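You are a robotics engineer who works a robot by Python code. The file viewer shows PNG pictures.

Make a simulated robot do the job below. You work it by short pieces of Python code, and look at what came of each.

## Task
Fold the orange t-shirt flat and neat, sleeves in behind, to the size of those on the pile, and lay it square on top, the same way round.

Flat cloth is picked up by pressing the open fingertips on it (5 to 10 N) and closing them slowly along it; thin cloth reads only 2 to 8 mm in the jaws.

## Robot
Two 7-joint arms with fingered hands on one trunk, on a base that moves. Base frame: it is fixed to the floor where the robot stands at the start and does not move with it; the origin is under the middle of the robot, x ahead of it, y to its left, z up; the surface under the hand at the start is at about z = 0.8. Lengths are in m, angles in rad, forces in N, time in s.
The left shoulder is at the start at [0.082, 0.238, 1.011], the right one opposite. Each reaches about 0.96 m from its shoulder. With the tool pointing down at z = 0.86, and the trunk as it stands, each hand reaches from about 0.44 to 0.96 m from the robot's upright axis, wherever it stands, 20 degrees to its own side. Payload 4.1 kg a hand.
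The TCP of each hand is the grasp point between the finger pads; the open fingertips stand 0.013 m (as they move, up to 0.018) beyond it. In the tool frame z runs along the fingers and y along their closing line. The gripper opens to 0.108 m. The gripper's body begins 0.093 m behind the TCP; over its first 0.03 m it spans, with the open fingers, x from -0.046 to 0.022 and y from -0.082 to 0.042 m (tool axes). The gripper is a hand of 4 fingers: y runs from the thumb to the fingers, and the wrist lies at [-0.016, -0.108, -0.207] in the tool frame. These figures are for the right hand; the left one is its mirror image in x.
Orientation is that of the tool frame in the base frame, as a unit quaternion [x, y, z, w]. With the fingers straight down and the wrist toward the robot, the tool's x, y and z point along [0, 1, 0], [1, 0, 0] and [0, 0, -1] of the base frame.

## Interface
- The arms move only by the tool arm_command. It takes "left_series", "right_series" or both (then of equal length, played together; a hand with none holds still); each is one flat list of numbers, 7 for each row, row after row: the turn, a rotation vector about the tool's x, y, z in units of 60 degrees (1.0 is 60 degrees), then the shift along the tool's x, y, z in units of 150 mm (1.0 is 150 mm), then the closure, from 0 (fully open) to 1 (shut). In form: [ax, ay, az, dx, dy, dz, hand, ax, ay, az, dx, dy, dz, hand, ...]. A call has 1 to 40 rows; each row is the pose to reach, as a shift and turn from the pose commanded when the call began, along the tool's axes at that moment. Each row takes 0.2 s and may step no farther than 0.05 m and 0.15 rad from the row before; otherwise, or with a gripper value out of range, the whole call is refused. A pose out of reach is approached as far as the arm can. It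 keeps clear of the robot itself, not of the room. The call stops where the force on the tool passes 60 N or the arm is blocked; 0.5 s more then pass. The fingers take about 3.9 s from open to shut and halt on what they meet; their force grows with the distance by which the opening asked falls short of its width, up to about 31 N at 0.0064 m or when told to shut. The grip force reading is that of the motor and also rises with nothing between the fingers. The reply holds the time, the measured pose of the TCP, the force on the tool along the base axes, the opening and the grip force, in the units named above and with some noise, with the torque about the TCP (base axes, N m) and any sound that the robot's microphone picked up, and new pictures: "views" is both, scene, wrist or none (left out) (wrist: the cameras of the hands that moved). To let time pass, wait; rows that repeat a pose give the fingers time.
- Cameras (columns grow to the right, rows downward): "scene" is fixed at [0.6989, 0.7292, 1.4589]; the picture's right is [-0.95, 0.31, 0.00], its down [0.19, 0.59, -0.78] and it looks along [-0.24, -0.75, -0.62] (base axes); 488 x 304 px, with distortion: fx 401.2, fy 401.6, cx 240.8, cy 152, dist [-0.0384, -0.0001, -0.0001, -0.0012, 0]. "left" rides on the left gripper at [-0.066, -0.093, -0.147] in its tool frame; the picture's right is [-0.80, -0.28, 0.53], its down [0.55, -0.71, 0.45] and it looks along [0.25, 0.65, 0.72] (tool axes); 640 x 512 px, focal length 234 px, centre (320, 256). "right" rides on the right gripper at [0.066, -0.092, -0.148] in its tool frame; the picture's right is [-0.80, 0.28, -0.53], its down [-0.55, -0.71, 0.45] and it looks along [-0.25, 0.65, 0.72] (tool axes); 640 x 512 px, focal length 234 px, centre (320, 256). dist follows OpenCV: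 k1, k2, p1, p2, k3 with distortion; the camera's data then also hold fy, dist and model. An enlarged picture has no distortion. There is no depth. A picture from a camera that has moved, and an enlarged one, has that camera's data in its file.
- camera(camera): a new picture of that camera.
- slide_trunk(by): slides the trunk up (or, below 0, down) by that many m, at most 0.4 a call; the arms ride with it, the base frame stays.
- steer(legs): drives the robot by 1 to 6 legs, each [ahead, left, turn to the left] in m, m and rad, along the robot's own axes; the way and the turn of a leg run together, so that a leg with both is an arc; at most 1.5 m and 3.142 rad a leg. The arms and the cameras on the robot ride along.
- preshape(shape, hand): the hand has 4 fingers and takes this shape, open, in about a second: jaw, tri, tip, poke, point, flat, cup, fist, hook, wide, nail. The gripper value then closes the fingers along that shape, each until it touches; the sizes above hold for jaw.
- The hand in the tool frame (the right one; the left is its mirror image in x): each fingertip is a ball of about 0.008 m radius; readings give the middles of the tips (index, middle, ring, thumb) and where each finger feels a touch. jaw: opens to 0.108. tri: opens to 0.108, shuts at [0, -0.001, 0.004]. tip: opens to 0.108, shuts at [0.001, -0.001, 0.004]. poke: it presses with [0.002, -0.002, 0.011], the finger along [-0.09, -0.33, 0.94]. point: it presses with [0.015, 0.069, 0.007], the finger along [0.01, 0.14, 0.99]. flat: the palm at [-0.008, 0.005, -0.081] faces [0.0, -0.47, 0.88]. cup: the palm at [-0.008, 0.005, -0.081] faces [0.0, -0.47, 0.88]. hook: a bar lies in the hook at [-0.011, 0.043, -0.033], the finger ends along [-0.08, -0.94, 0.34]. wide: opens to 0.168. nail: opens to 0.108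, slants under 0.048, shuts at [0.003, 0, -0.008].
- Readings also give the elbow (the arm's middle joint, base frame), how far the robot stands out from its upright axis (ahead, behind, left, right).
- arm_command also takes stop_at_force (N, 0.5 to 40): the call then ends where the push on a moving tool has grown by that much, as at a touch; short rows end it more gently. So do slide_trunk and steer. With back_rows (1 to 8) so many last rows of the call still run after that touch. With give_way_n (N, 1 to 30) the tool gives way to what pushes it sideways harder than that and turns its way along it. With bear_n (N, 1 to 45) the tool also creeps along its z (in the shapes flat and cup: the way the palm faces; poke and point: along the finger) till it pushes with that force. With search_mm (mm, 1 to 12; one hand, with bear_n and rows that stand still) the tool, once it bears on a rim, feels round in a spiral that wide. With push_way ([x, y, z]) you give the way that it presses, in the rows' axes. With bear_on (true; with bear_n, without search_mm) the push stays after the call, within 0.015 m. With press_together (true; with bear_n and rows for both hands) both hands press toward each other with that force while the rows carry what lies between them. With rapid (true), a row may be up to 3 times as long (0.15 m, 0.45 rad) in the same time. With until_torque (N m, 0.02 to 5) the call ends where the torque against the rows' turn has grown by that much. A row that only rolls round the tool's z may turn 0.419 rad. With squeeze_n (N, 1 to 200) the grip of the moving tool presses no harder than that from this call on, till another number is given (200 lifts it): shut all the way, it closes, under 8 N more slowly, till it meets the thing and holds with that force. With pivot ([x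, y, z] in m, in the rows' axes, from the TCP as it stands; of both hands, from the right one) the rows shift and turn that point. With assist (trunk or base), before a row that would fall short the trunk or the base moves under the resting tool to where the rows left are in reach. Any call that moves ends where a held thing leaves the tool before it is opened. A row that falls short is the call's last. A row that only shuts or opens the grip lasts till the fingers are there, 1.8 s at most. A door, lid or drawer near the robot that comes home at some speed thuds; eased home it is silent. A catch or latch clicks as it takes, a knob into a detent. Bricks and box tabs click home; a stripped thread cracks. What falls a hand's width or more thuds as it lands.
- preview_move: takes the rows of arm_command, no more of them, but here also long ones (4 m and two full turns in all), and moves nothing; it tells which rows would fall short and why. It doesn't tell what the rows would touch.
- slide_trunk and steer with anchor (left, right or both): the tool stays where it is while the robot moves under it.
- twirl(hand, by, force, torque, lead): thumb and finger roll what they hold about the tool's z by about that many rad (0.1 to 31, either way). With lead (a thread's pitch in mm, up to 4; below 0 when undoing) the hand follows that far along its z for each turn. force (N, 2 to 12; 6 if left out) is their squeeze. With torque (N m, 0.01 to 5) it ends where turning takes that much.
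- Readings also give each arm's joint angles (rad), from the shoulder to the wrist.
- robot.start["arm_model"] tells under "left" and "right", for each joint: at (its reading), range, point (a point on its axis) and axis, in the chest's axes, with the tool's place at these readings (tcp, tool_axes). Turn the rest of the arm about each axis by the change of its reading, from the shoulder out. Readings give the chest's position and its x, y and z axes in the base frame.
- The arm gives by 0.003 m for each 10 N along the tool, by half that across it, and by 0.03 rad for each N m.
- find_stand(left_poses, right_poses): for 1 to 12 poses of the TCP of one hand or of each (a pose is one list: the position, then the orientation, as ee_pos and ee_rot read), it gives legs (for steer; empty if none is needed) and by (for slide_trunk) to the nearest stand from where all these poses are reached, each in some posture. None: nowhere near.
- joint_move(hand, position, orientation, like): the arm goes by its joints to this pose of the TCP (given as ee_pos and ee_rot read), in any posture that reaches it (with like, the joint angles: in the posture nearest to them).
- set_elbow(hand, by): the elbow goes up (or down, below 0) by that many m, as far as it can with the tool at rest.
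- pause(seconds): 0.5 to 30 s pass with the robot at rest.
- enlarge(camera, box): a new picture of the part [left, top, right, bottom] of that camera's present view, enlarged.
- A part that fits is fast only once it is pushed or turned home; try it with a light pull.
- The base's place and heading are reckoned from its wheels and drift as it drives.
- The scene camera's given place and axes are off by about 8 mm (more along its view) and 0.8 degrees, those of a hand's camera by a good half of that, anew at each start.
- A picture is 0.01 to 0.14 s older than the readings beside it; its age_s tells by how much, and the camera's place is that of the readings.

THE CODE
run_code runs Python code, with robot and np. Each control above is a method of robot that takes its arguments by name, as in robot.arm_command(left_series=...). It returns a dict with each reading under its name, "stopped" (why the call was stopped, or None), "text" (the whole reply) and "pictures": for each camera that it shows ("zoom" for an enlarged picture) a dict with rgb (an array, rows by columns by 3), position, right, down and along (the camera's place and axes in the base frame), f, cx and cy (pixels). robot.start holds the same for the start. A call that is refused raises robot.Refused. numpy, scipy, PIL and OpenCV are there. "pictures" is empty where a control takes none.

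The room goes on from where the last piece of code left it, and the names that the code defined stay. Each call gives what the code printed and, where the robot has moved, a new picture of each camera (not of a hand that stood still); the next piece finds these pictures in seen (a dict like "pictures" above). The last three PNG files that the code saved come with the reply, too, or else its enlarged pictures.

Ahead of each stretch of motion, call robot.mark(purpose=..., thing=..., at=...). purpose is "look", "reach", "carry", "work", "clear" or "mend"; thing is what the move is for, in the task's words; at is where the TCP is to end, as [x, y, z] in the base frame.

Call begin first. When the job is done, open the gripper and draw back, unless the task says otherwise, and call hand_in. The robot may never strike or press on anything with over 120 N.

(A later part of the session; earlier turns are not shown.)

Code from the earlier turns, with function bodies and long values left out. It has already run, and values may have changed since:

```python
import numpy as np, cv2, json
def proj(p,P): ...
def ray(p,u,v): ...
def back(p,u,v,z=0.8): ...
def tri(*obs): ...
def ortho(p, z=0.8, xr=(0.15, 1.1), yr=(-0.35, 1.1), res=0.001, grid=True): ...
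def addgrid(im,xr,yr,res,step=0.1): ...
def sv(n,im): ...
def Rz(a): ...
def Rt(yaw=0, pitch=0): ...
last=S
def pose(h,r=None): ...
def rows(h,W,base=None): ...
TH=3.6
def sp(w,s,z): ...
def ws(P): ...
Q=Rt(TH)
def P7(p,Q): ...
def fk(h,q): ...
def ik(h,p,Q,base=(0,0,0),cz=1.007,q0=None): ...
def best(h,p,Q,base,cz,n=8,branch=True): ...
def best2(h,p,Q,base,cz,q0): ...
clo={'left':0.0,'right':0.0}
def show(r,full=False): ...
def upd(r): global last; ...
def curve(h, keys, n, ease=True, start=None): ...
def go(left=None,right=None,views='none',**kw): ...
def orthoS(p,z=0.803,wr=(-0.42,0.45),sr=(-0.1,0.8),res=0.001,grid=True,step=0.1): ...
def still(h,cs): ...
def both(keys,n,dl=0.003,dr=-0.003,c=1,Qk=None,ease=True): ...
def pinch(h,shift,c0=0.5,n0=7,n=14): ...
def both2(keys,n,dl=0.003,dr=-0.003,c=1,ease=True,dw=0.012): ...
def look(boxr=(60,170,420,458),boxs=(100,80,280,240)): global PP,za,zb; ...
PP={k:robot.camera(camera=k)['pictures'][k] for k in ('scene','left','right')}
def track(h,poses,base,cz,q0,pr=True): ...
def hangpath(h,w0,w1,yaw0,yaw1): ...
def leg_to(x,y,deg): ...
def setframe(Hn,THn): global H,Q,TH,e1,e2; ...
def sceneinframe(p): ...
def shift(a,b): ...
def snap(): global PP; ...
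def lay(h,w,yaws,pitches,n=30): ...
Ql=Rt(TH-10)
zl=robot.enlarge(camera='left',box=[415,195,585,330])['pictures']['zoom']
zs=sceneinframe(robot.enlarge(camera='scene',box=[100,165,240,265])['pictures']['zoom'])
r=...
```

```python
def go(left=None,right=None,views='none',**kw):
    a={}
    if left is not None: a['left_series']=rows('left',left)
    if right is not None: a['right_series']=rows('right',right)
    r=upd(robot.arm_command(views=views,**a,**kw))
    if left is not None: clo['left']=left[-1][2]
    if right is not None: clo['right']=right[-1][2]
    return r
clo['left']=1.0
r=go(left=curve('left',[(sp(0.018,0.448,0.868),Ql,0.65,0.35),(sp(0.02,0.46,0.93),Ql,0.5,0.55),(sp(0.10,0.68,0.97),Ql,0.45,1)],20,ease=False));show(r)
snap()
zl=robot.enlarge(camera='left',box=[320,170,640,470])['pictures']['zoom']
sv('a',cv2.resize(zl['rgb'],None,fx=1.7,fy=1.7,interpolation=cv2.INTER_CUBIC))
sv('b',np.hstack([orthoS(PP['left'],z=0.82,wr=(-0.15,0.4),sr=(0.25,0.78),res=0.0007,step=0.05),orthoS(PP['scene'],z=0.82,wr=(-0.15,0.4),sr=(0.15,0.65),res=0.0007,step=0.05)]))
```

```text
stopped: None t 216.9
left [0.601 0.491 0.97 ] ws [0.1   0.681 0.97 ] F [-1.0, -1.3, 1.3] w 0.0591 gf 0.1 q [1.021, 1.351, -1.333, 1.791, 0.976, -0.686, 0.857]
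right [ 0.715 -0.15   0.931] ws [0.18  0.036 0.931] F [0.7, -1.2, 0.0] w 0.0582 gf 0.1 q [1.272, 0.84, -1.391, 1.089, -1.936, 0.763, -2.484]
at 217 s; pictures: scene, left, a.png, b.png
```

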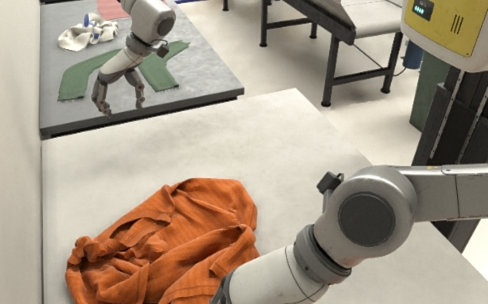

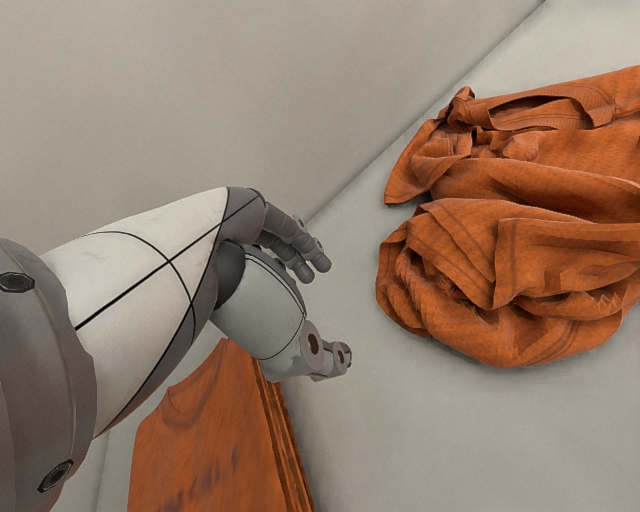

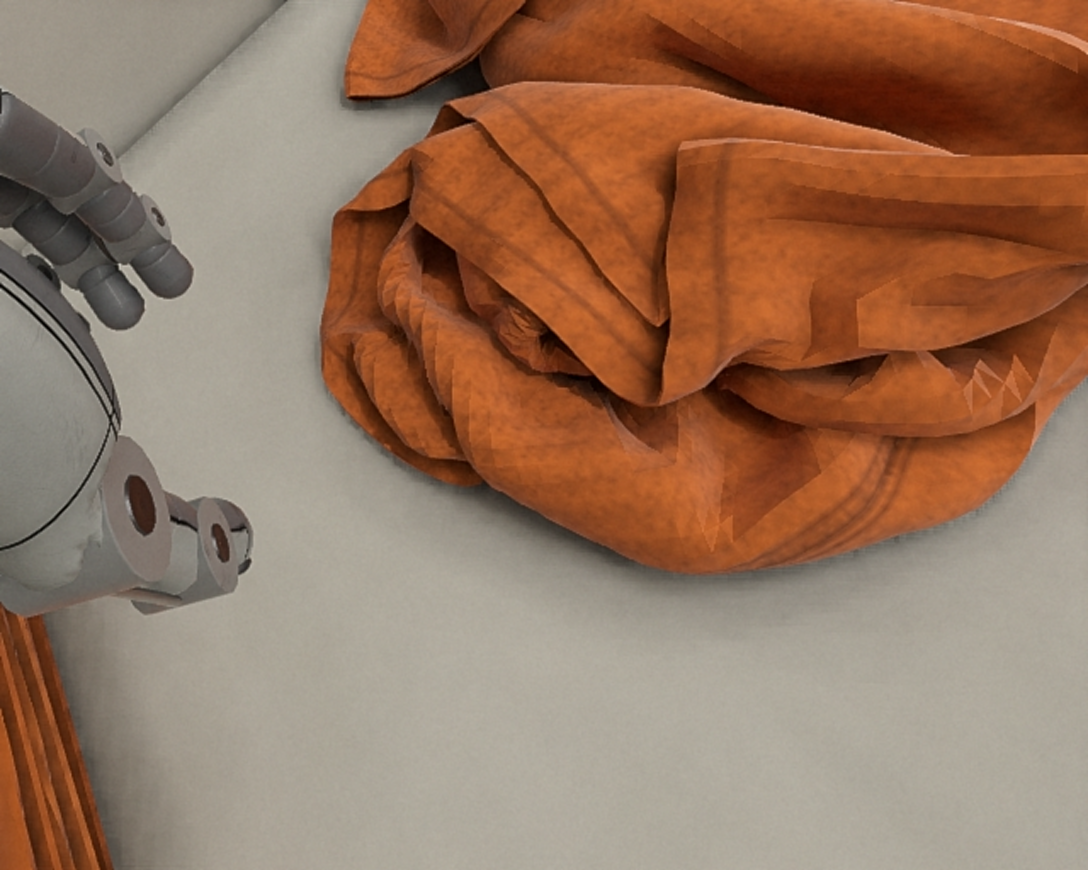

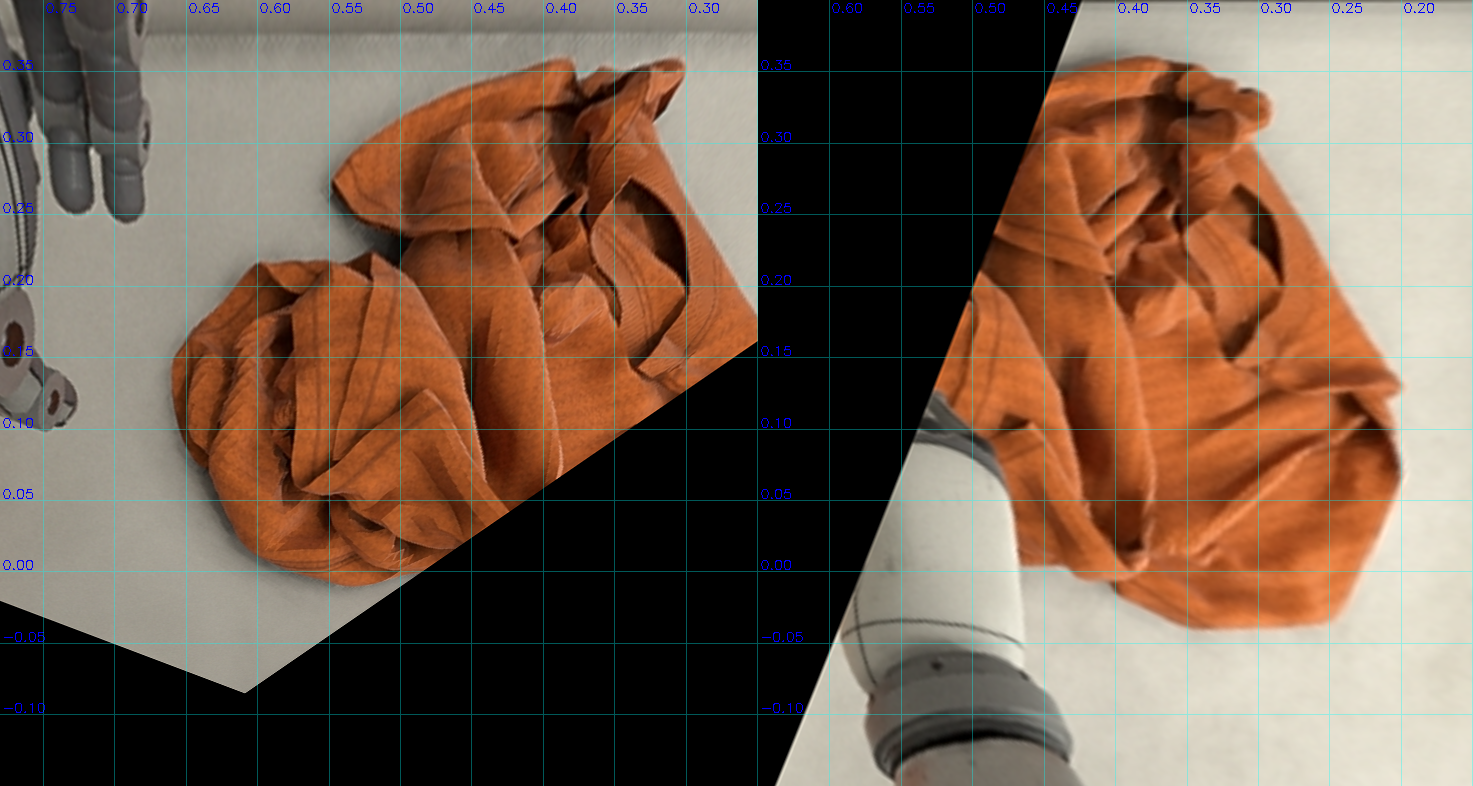

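```python
zl=robot.enlarge(camera='left',box=[470,185,640,330])['pictures']['zoom']
sv('a',cv2.resize(zl['rgb'],None,fx=1.9,fy=1.9,interpolation=cv2.INTER_CUBIC))
zl3=robot.enlarge(camera='left',box=[370,70,640,240])['pictures']['zoom']
sv('b',cv2.resize(zl3['rgb'],None,fx=1.9,fy=1.9,interpolation=cv2.INTER_CUBIC))
zs=sceneinframe(robot.enlarge(camera='scene',box=[150,200,270,304])['pictures']['zoom'])
sv('c',cv2.resize(zs['rgb'],None,fx=2.5,fy=2.5,interpolation=cv2.INTER_CUBIC))
```

```text
at 217 s; pictures: a.png, b.png, c.png
```

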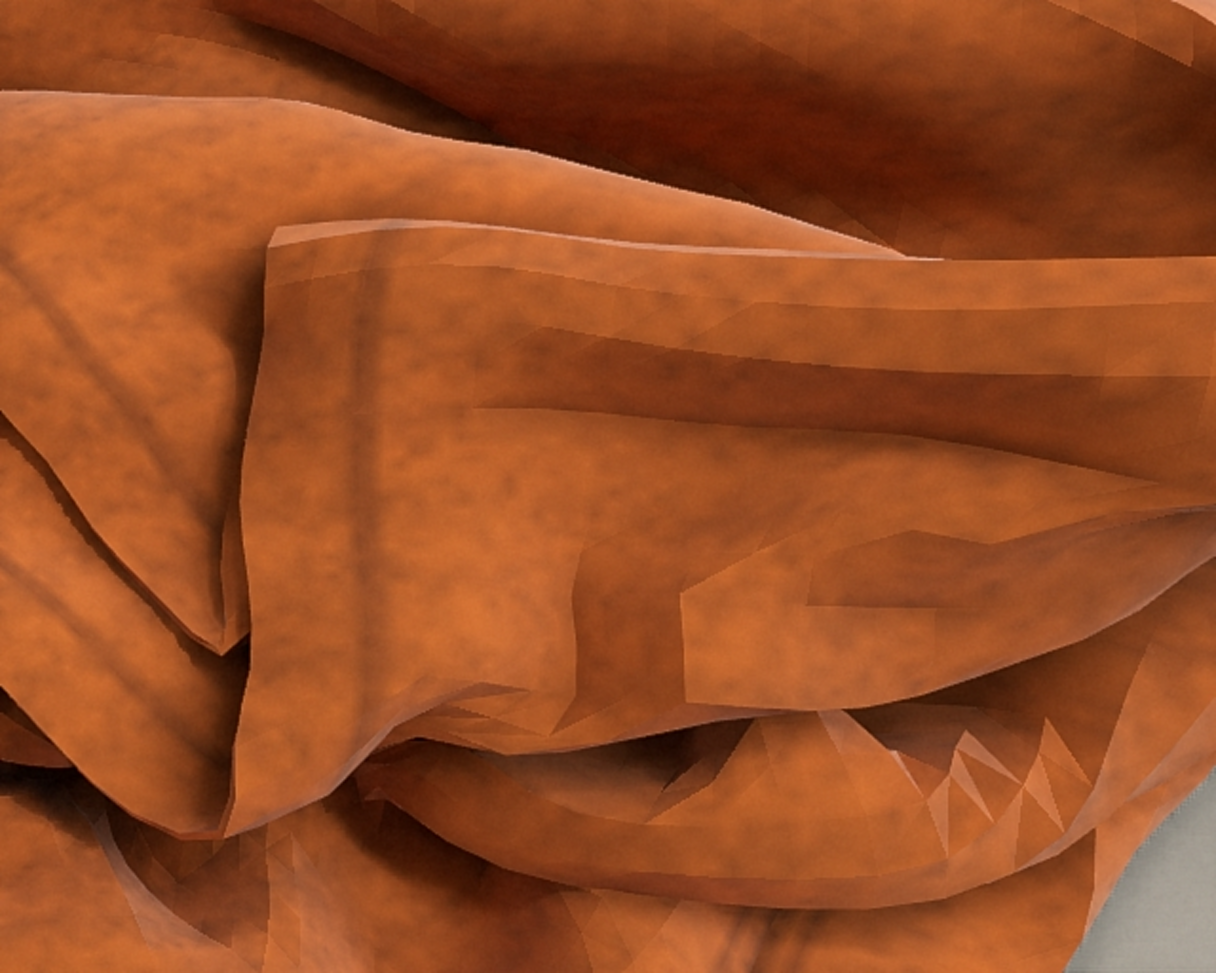

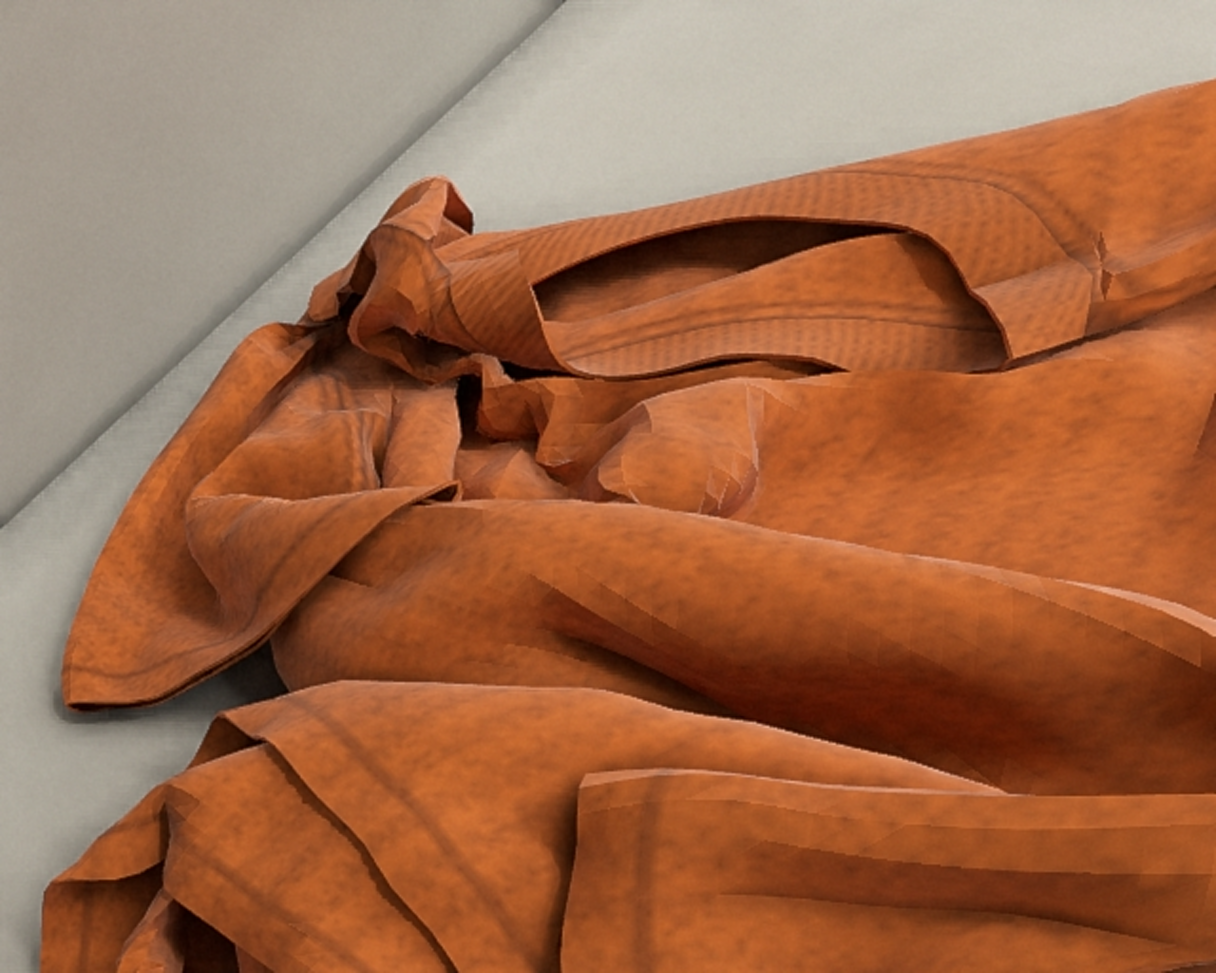

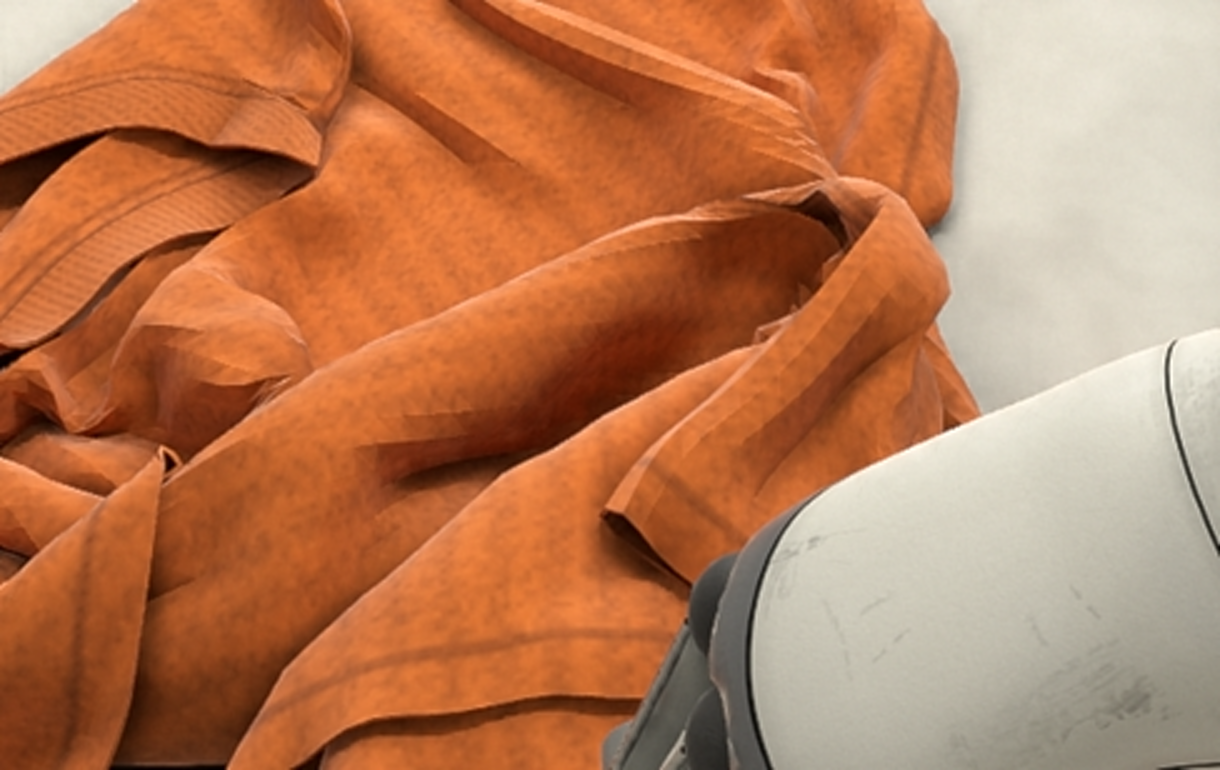

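```python
robot.mark(purpose='mend',thing='orange t-shirt, take it by the two shoulder seams to spread it',at=[float(x) for x in sp(0.08,0.228,0.817)])
r=go(right=curve('right',[(sp(0.08,0.215,0.875),Q,0.5,1)],8));show(r)
snap()
za=robot.enlarge(camera='right',box=[130,200,400,440])['pictures']['zoom']
sv('a',cv2.resize(za['rgb'],None,fx=1.7,fy=1.7,interpolation=cv2.INTER_CUBIC))
sv('b',orthoS(PP['right'],z=0.815,wr=(-0.06,0.26),sr=(0.12,0.45),res=0.0004,step=0.05))
```

```text
stopped: None t 219.2
left [0.601 0.491 0.969] ws [0.1   0.681 0.969] F [-0.4, 0.1, 0.8] w 0.0591 gf 0.1 q [1.021, 1.349, -1.333, 1.789, 0.981, -0.684, 0.855]
right [0.606 0.025 0.875] ws [0.08  0.215 0.875] F [0.7, -0.4, 0.9] w 0.0552 gf 0.1 q [1.292, 0.623, -1.459, 1.429, -2.353, 1.026, -1.827]
at 219 s; pictures: scene, right, a.png, b.png
```

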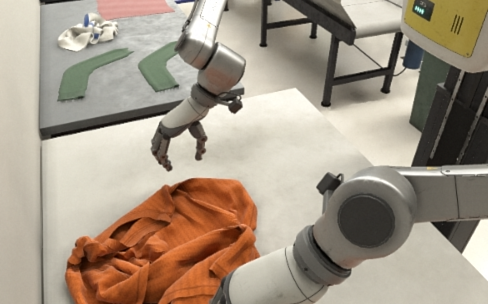

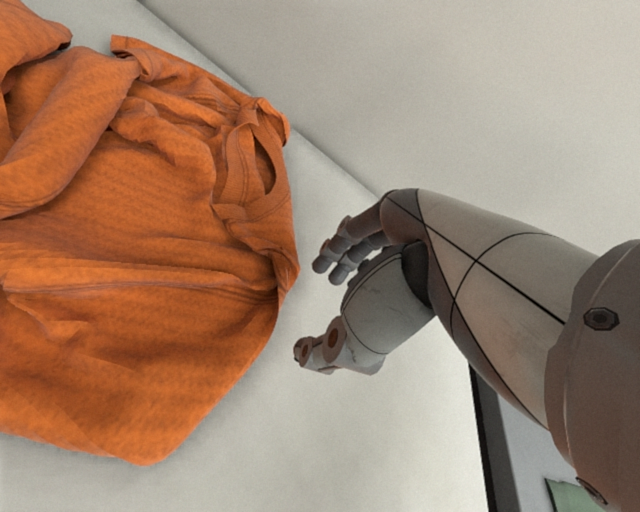

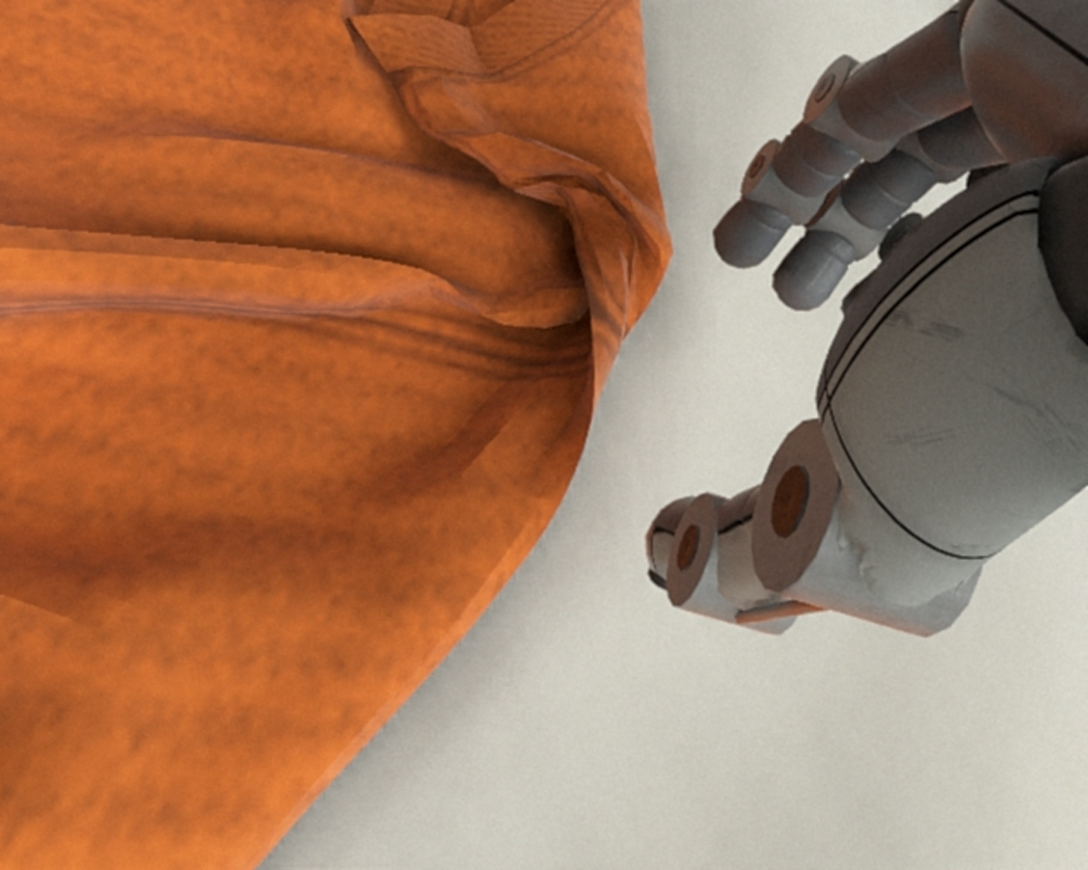

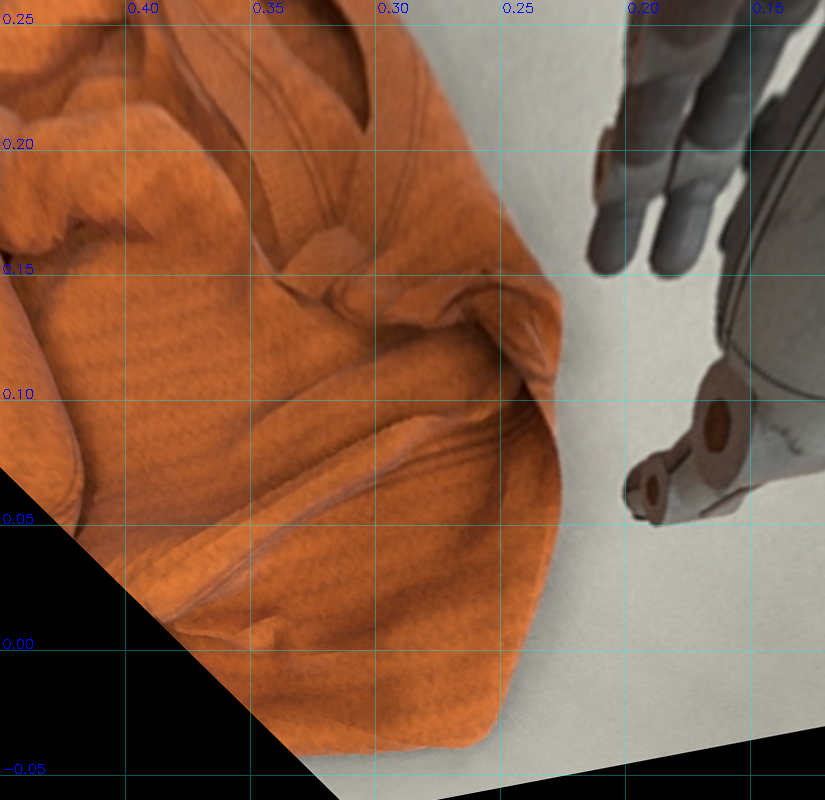

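```python
r=go(right=curve('right',[(sp(0.085,0.25,0.85),Q,0.5,0.55),(sp(0.085,0.25,0.820),Q,0.5,1)],5));show(r)
r=go(right=pinch('right',np.zeros(3),c0=0.5,n0=6,n=11),bear_n=7,squeeze_n=22);show(r)
if r['stopped'] is None:
    r=go(right=curve('right',[(sp(0.07,0.235,0.86),Q,1,0.15),(sp(-0.13,-0.02,0.90),Q,1,1)],14));show(r)
snap()
sv('a',orthoS(PP['scene'],z=0.815,wr=(-0.25,0.42),sr=(-0.1,0.65),res=0.0007,step=0.05))
sv('b',robot.enlarge(camera='left',box=[380,60,640,330])['pictures']['zoom']['rgb'])
```

```text
stopped: None t 221.1
left [0.601 0.491 0.969] ws [0.1   0.682 0.969] F [-0.7, -0.4, 0.1] w 0.0591 gf 0.0 q [1.021, 1.349, -1.333, 1.789, 0.981, -0.684, 0.855]
right [0.61  0.059 0.82 ] ws [0.086 0.25  0.82 ] F [-0.4, 1.0, 1.3] w 0.0549 gf 0.1 q [1.241, 0.485, -1.484, 1.267, -2.409, 0.969, -1.819]
stopped: None t 227.2
left [0.601 0.491 0.969] ws [0.099 0.682 0.969] F [-0.8, -0.4, 0.0] w 0.0591 gf 0.1 q [1.021, 1.347, -1.333, 1.787, 0.981, -0.684, 0.853]
right [0.611 0.059 0.814] ws [0.087 0.25  0.814] F [0.4, 0.7, 8.4] w 0.0092 gf 21.9 q [1.234, 0.476, -1.487, 1.251, -2.417, 0.956, -1.819]
stopped: None t 230.7
left [0.601 0.49  0.969] ws [0.1   0.681 0.969] F [-0.9, 0.7, 0.5] w 0.0591 gf 0.1 q [1.021, 1.346, -1.335, 1.782, 0.984, -0.684, 0.85]
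right [ 0.407 -0.222  0.897] ws [-0.132 -0.02   0.897] F [0.1, 0.3, -0.9] w 0.005 gf 22.2 q [1.122, 1.396, -1.553, 2.218, -2.56, 0.925, -1.669]
at 231 s; pictures: scene, right, a.png, b.png
```

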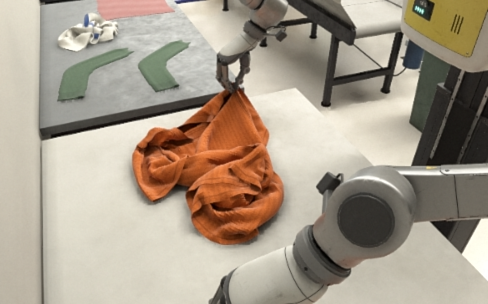

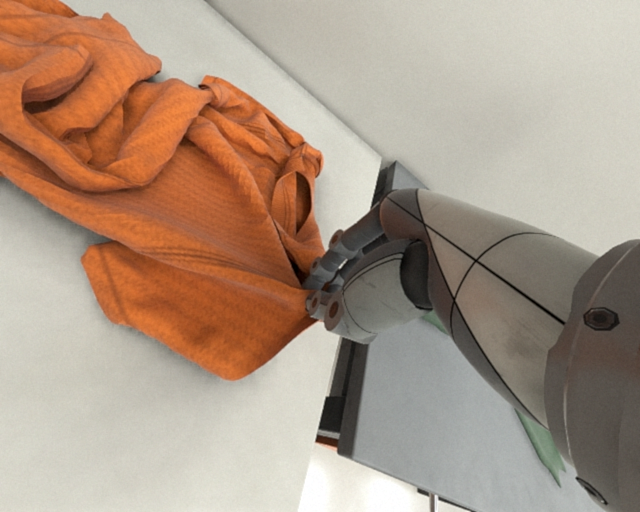

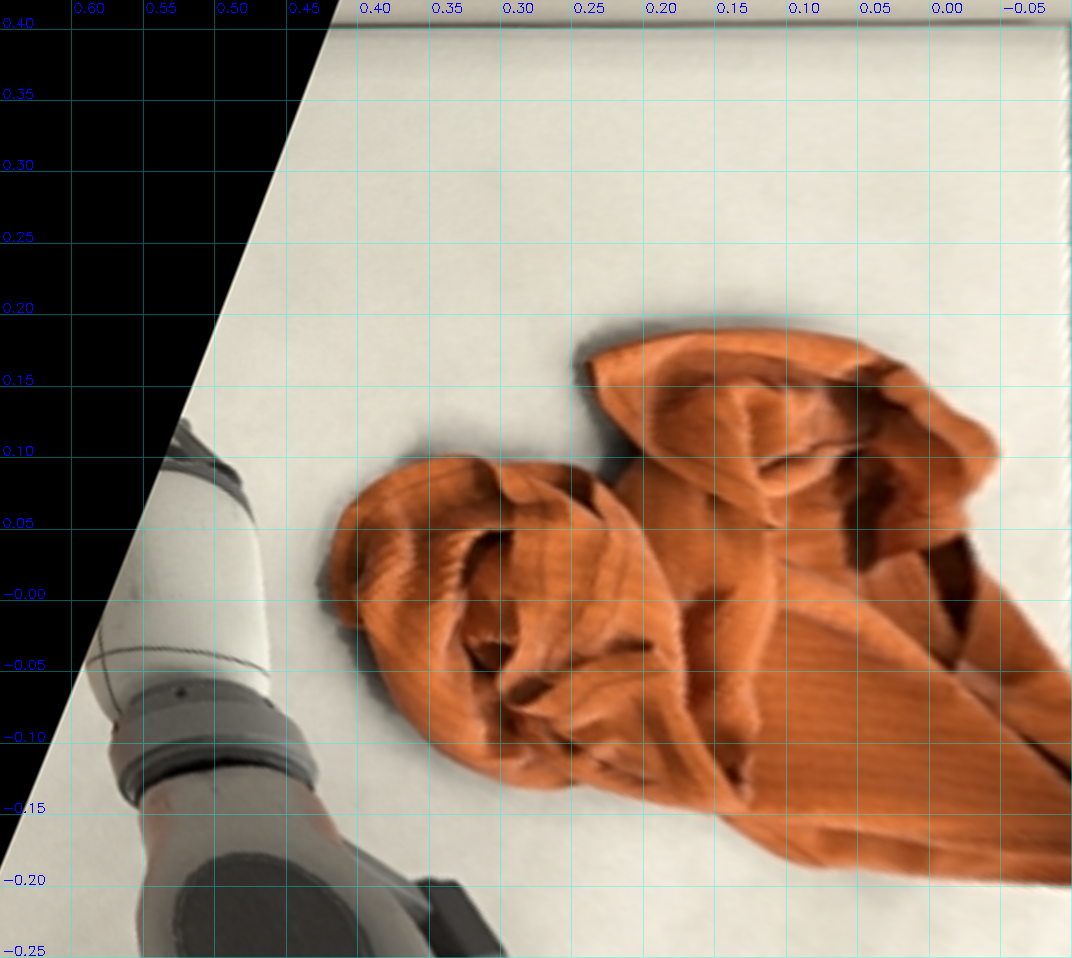

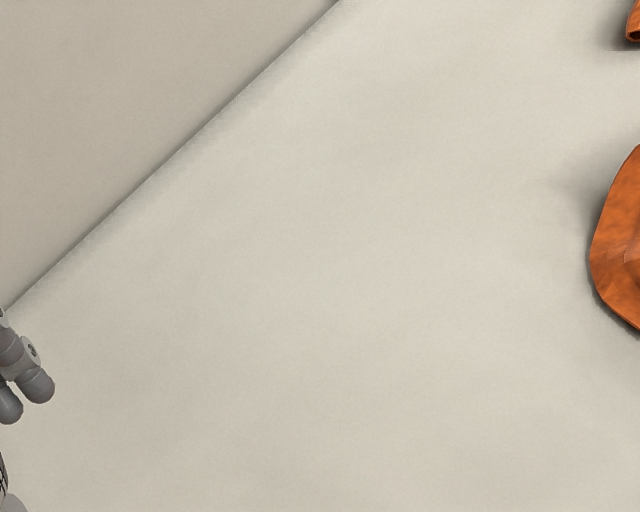

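```python
bx,by,bh=last['robot x, y, heading'];B_=(bx,by,np.degrees(bh));print(B_,last['chest position'])
for cz in (1.275,1.1):
    print(cz)
    track('left',[(sp(0.13,0.4,0.95),Rt(TH-20)),(sp(0.16,0.085,0.88),Rt(TH-35)),(sp(0.16,0.085,0.815),Rt(TH-35))],B_,cz,last['left_joint angles'])
    track('right',[pose('right')],B_,cz,last['right_joint angles'])
zs=sceneinframe(robot.enlarge(camera='scene',box=[125,110,215,210])['pictures']['zoom'])
sv('a',cv2.resize(zs['rgb'],None,fx=2.5,fy=2.5,interpolation=cv2.INTER_CUBIC))
za=robot.enlarge(camera='right',box=[190,65,340,225])['pictures']['zoom']
sv('b',cv2.resize(za['rgb'],None,fx=1.7,fy=1.7,interpolation=cv2.INTER_CUBIC))
```

```text
(-0.0871, 0.0711, np.float64(0.7448451336700702)) [-0.0808, 0.0695, 1.2715]
1.275
   l [0.13 0.4  0.95] [ 1.166  0.832 -1.378  1.696  0.789 -0.925  1.058] err 0.0 el [0.322 0.511 1.21 ]
   l [0.16  0.085 0.88 ] [ 1.359 -0.061 -1.508  0.631  1.142 -0.668  0.615] err 0.01 el [0.347 0.175 1.172]
   l [0.16  0.085 0.815] [ 1.34  -0.205 -1.884  0.373  1.534 -0.45   0.524] err 0.3 el [0.318 0.134 1.146]
   r [-0.132 -0.02   0.897] [ 0.99   1.403 -1.397  2.206 -2.526  0.941 -1.761] err 0.0 el [ 0.183 -0.506  1.276]
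1.1
   l [0.13 0.4  0.95] [ 1.445  0.953 -1.312  1.798  1.122 -1.086  0.974] err 0.0 el [0.324 0.519 1.146]
   l [0.16  0.085 0.88 ] [ 1.571  0.155 -1.385  0.988  1.193 -0.927  0.714] err 0.0 el [0.381 0.226 1.098]
   l [0.16  0.085 0.815] [ 1.488  0.105 -1.433  0.926  1.134 -0.844  0.724] err 0.0 el [0.376 0.218 1.06 ]
   r [-0.132 -0.02   0.897] [ 1.382  1.635 -1.385  2.29  -2.008  1.01  -2.015] err 0.0 el [ 0.134 -0.514  1.204]
at 231 s; pictures: a.png, b.png
```

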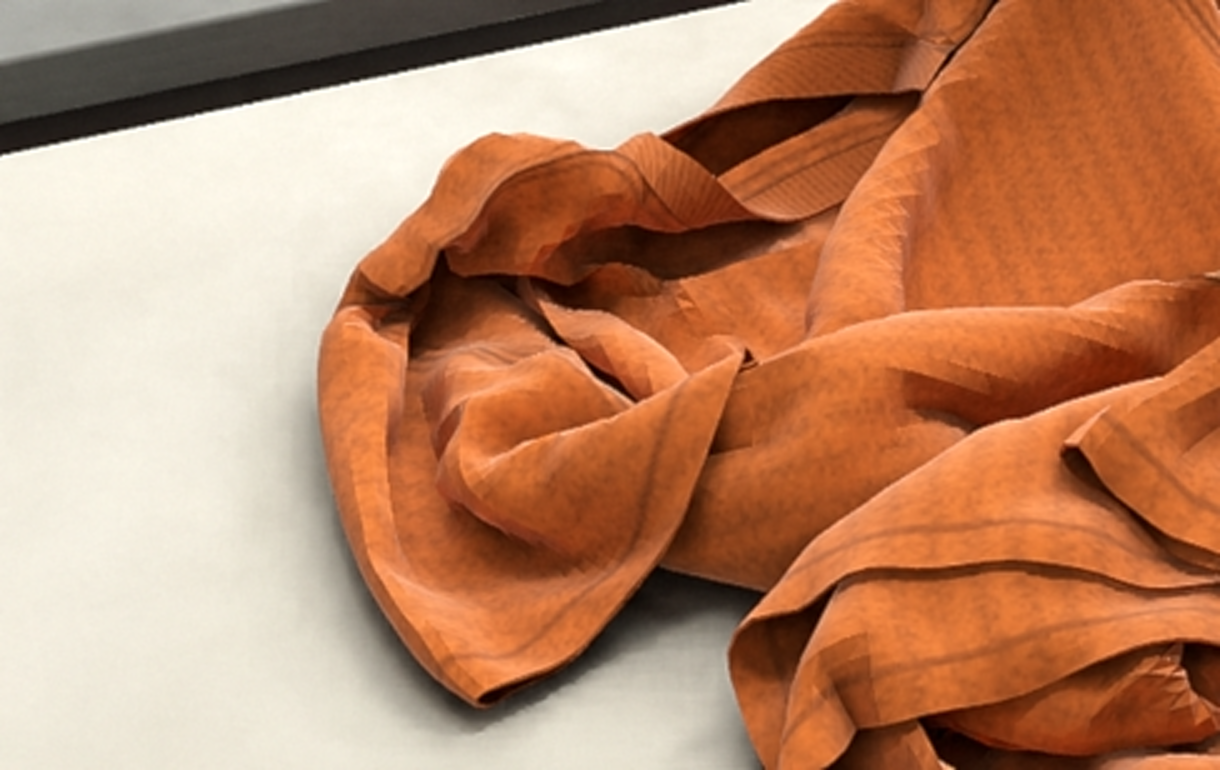

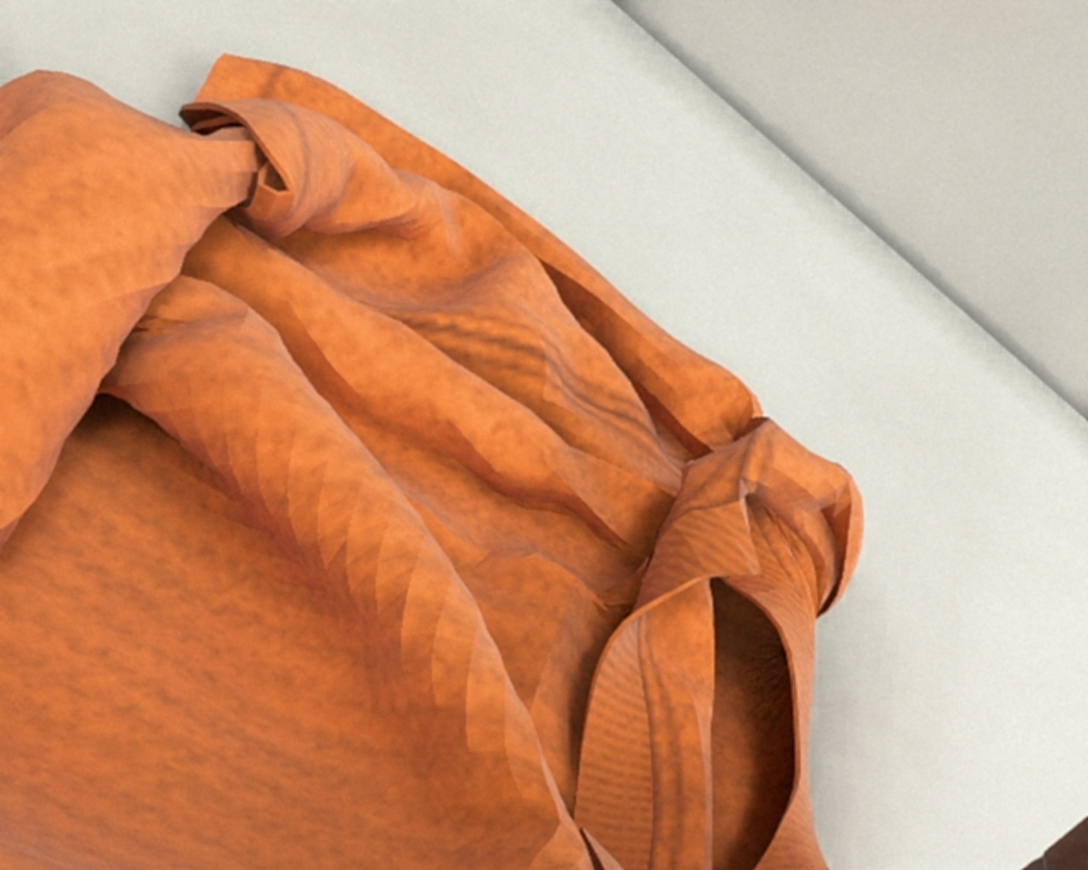

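```python
r=upd(robot.slide_trunk(by=-0.17,anchor='both'));show(r)
Ql=Rt(TH-25)
Ls=curve('left',[(sp(0.15,0.3,0.95),Rt(TH-18),0.5,0.55),(sp(0.16,0.085,0.885),Ql,0.5,1)],18)
t_=robot.preview_move(left_series=rows('left',Ls+[(sp(0.16,0.085,0.812),Ql,0.5)]))['text'];print(t_)
if 'every row' in t_:
    r=go(left=Ls);show(r)
    snap()
    zl=robot.enlarge(camera='left',box=[250,200,520,440])['pictures']['zoom']
    sv('a',cv2.resize(zl['rgb'],None,fx=1.7,fy=1.7,interpolation=cv2.INTER_CUBIC))
    sv('b',orthoS(PP['left'],z=0.82,wr=(0.0,0.28),sr=(-0.06,0.28),res=0.0004,step=0.05))
```

```text
stopped: None t 234.7
left [0.601 0.49  0.97 ] ws [0.1   0.681 0.97 ] F [-0.2, 0.6, 0.2] w 0.0591 gf 0.1 q [1.302, 1.47, -1.265, 1.845, 1.339, -0.925, 0.67]
right [ 0.406 -0.222  0.898] ws [-0.132 -0.021  0.898] F [1.4, -0.2, -0.8] w 0.005 gf 21.2 q [1.464, 1.628, -1.494, 2.299, -2.04, 0.986, -1.97]
every row is in reach
left fingertips at the last pose, as now bent (base frame): [[0.723, -0.124, 0.806], [0.73, -0.107, 0.806], [0.738, -0.09, 0.81], [0.659, -0.084, 0.807]]
stopped: None t 239.5
left [ 0.692 -0.102  0.883] ws [0.16  0.085 0.883] F [0.3, -0.2, 0.2] w 0.0552 gf 0.0 q [1.566, 0.145, -1.379, 1.014, 1.066, -1.025, 0.944]
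right [ 0.406 -0.223  0.897] ws [-0.132 -0.021  0.897] F [0.3, -0.1, -0.6] w 0.005 gf 22.1 q [1.47, 1.627, -1.491, 2.302, -2.037, 0.993, -1.969]
at 240 s; pictures: scene, left, a.png, b.png
```

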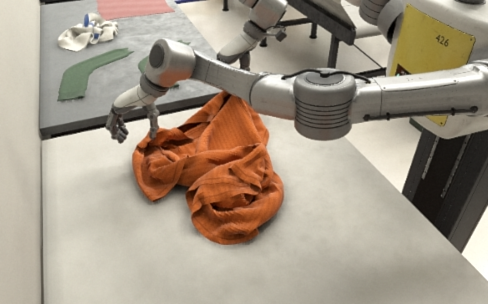

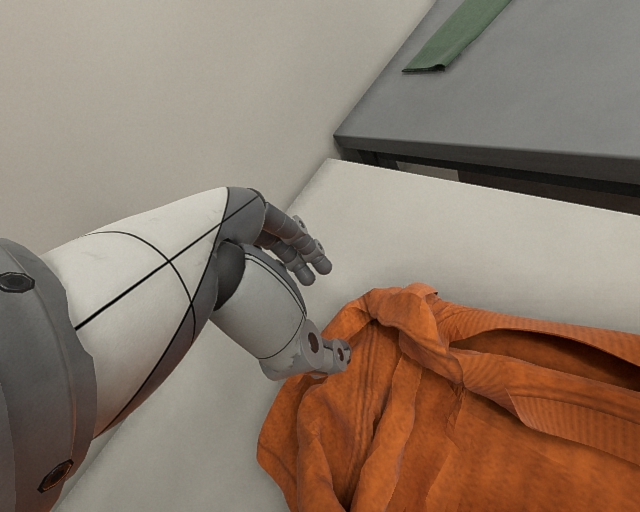

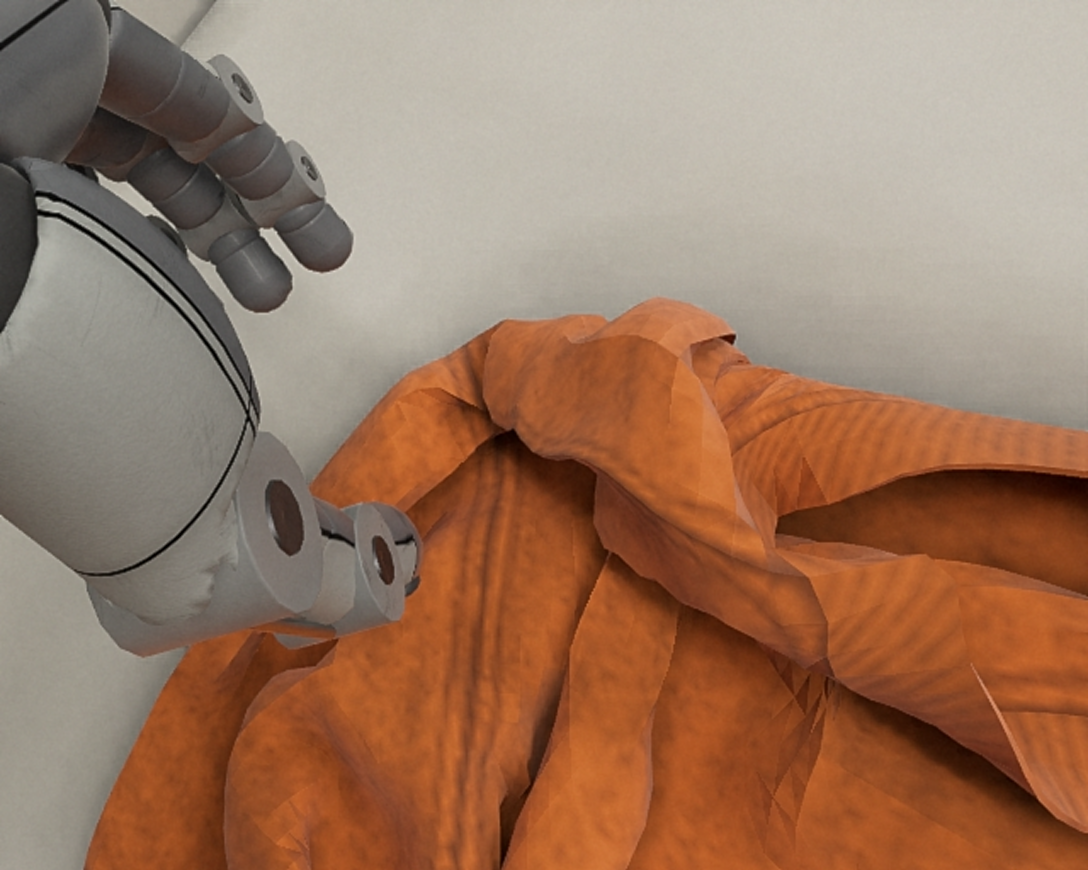

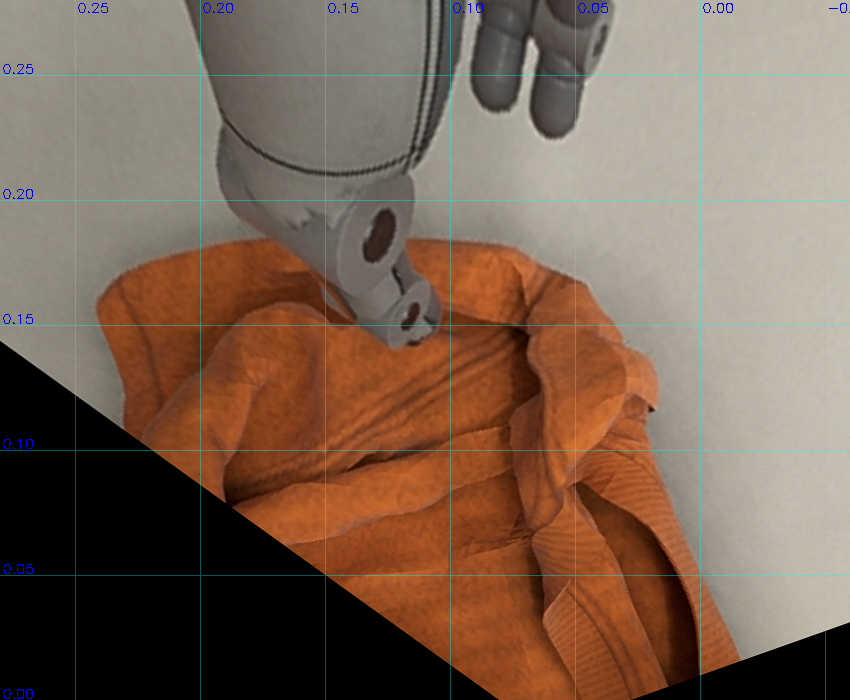

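```python
Qg=Rt(TH-25,-3)
r=go(left=curve('left',[(sp(0.165,0.088,0.85),Qg,0.5,0.55),(sp(0.165,0.088,0.821),Qg,0.5,1)],5));show(r)
r=go(left=pinch('left',np.zeros(3),c0=0.5,n0=6,n=11),bear_n=7,squeeze_n=22);show(r)
if r['stopped'] is None:
    Ls=curve('left',[(sp(0.14,0.11,0.90),Ql,1,0.3),(sp(0.04,0.30,1.12),Rt(TH-10,10),1,1)],14)
    Rs=curve('right',[(sp(-0.12,-0.02,0.93),Q,1,0.3),(sp(-0.03,-0.06,1.12),Rt(TH+10,10),1,1)],14)
    t_=robot.preview_move(left_series=rows('left',Ls),right_series=rows('right',Rs))['text'];print(t_)
    if 'every row' in t_: r=go(Ls,Rs);show(r)
```

```text
stopped: None t 241.0
left [ 0.698 -0.099  0.821] ws [0.166 0.087 0.821] F [-0.1, 0.3, 1.8] w 0.0552 gf 0.0 q [1.515, 0.056, -1.422, 0.838, 1.129, -0.949, 0.84]
right [ 0.406 -0.223  0.897] ws [-0.132 -0.021  0.897] F [0.3, 0.8, -0.5] w 0.005 gf 22.1 q [1.471, 1.628, -1.491, 2.302, -2.033, 0.993, -1.97]
stopped: None t 248.9
left [ 0.697 -0.1    0.814] ws [0.165 0.087 0.814] F [-1.0, 0.9, 7.3] w 0.0059 gf 21.9 q [1.499, 0.052, -1.424, 0.834, 1.108, -0.934, 0.846]
right [ 0.406 -0.223  0.897] ws [-0.133 -0.021  0.897] F [0.9, -0.3, 0.1] w 0.005 gf 22.1 q [1.471, 1.627, -1.491, 2.3, -2.033, 0.993, -1.972]
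every row is in reach
left fingertips at the last pose, as now bent (base frame): [[0.572, 0.099, 1.115], [0.574, 0.117, 1.116], [0.572, 0.134, 1.117], [0.558, 0.107, 1.115]]
right fingertips at the last pose, as now bent (base frame): [[0.521, -0.243, 1.118], [0.522, -0.262, 1.119], [0.522, -0.281, 1.121], [0.509, -0.253, 1.12]]
stopped: None t 253.0
left [0.562 0.108 1.117] ws [0.041 0.301 1.117] F [0.8, -0.9, -0.6] w 0.0028 gf 21.6 q [1.674, 0.871, -1.154, 2.053, 1.077, -1.508, 1.419]
right [ 0.511 -0.254  1.12 ] ws [-0.029 -0.058  1.12 ] F [0.4, -0.6, -0.8] w 0.005 gf 21.9 q [1.653, 1.674, -1.281, 1.848, -1.491, 0.997, -2.721]
at 253 s; pictures: scene, right, left
```

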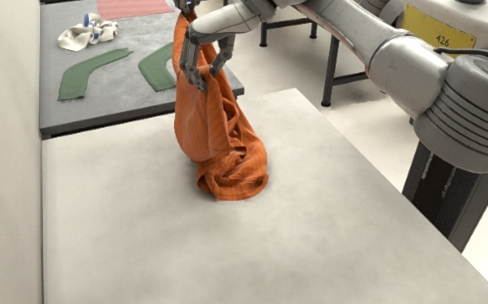

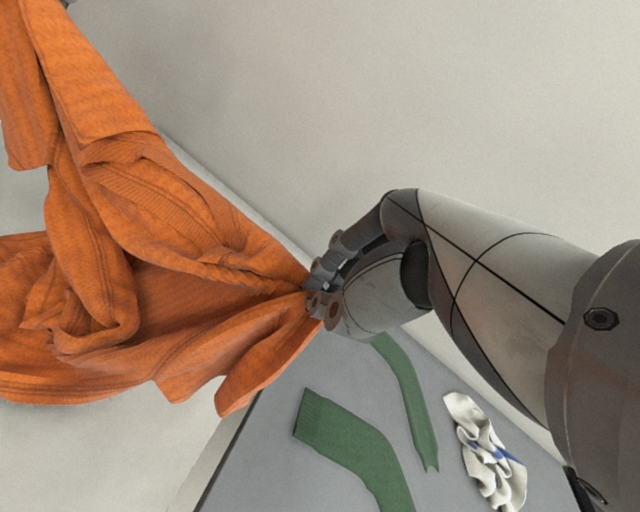

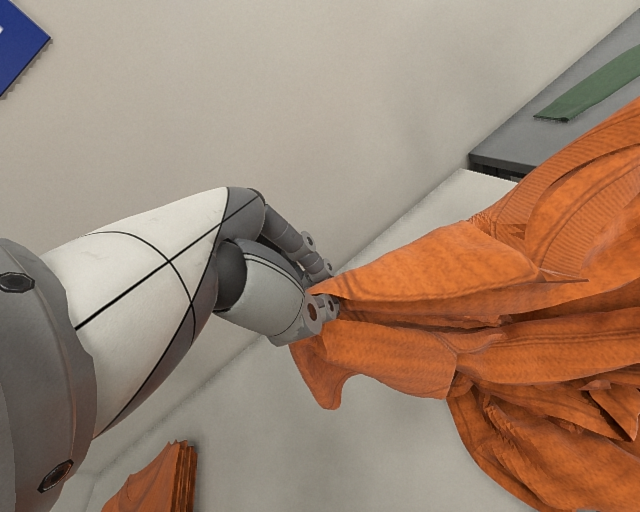

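```python
r=upd(robot.slide_trunk(by=0.30));show(r);print(r['chest position'])
Ls=curve('left',[(sp(0.25,0.56,1.54),Rt(TH-10,20),1,1)],13)
Rs=curve('right',[(sp(0.25,0.155,1.54),Rt(TH+5,20),1,1)],13)
t_=robot.preview_move(left_series=rows('left',Ls),right_series=rows('right',Rs))['text'];print(t_)
if r['stopped'] is None and 'every row' in t_: r=go(Ls,Rs);show(r)
```

```text
stopped: None t 260.0
left [0.563 0.108 1.416] ws [0.041 0.301 1.416] F [0.6, 0.4, -1.2] w 0.0025 gf 21.7 q [1.686, 0.878, -1.171, 2.056, 1.082, -1.494, 1.429]
right [ 0.511 -0.254  1.42 ] ws [-0.029 -0.058  1.42 ] F [0.8, 0.0, -2.6] w 0.005 gf 22.6 q [1.679, 1.679, -1.314, 1.855, -1.489, 0.988, -2.717]
[-0.0799, 0.0671, 1.4024]
every row is in reach
left fingertips at the last pose, as now bent (base frame): [[0.767, 0.368, 1.54], [0.766, 0.387, 1.54], [0.763, 0.405, 1.542], [0.753, 0.377, 1.539]]
right fingertips at the last pose, as now bent (base frame): [[0.79, -0.017, 1.541], [0.79, -0.036, 1.54], [0.787, -0.055, 1.542], [0.778, -0.026, 1.54]]
stopped: None t 264.1
left [0.756 0.379 1.541] ws [0.248 0.562 1.541] F [1.2, -2.0, -1.0] w 0.0025 gf 22.0 q [1.676, 1.056, -1.075, 1.306, 1.258, -1.093, 0.565]
right [ 0.78  -0.027  1.54 ] ws [0.251 0.155 1.54 ] F [0.0, 1.5, -1.3] w 0.0048 gf 21.9 q [1.916, 0.737, -1.304, 0.775, -1.702, 1.023, -2.74]
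at 264 s; pictures: scene, right, left
```

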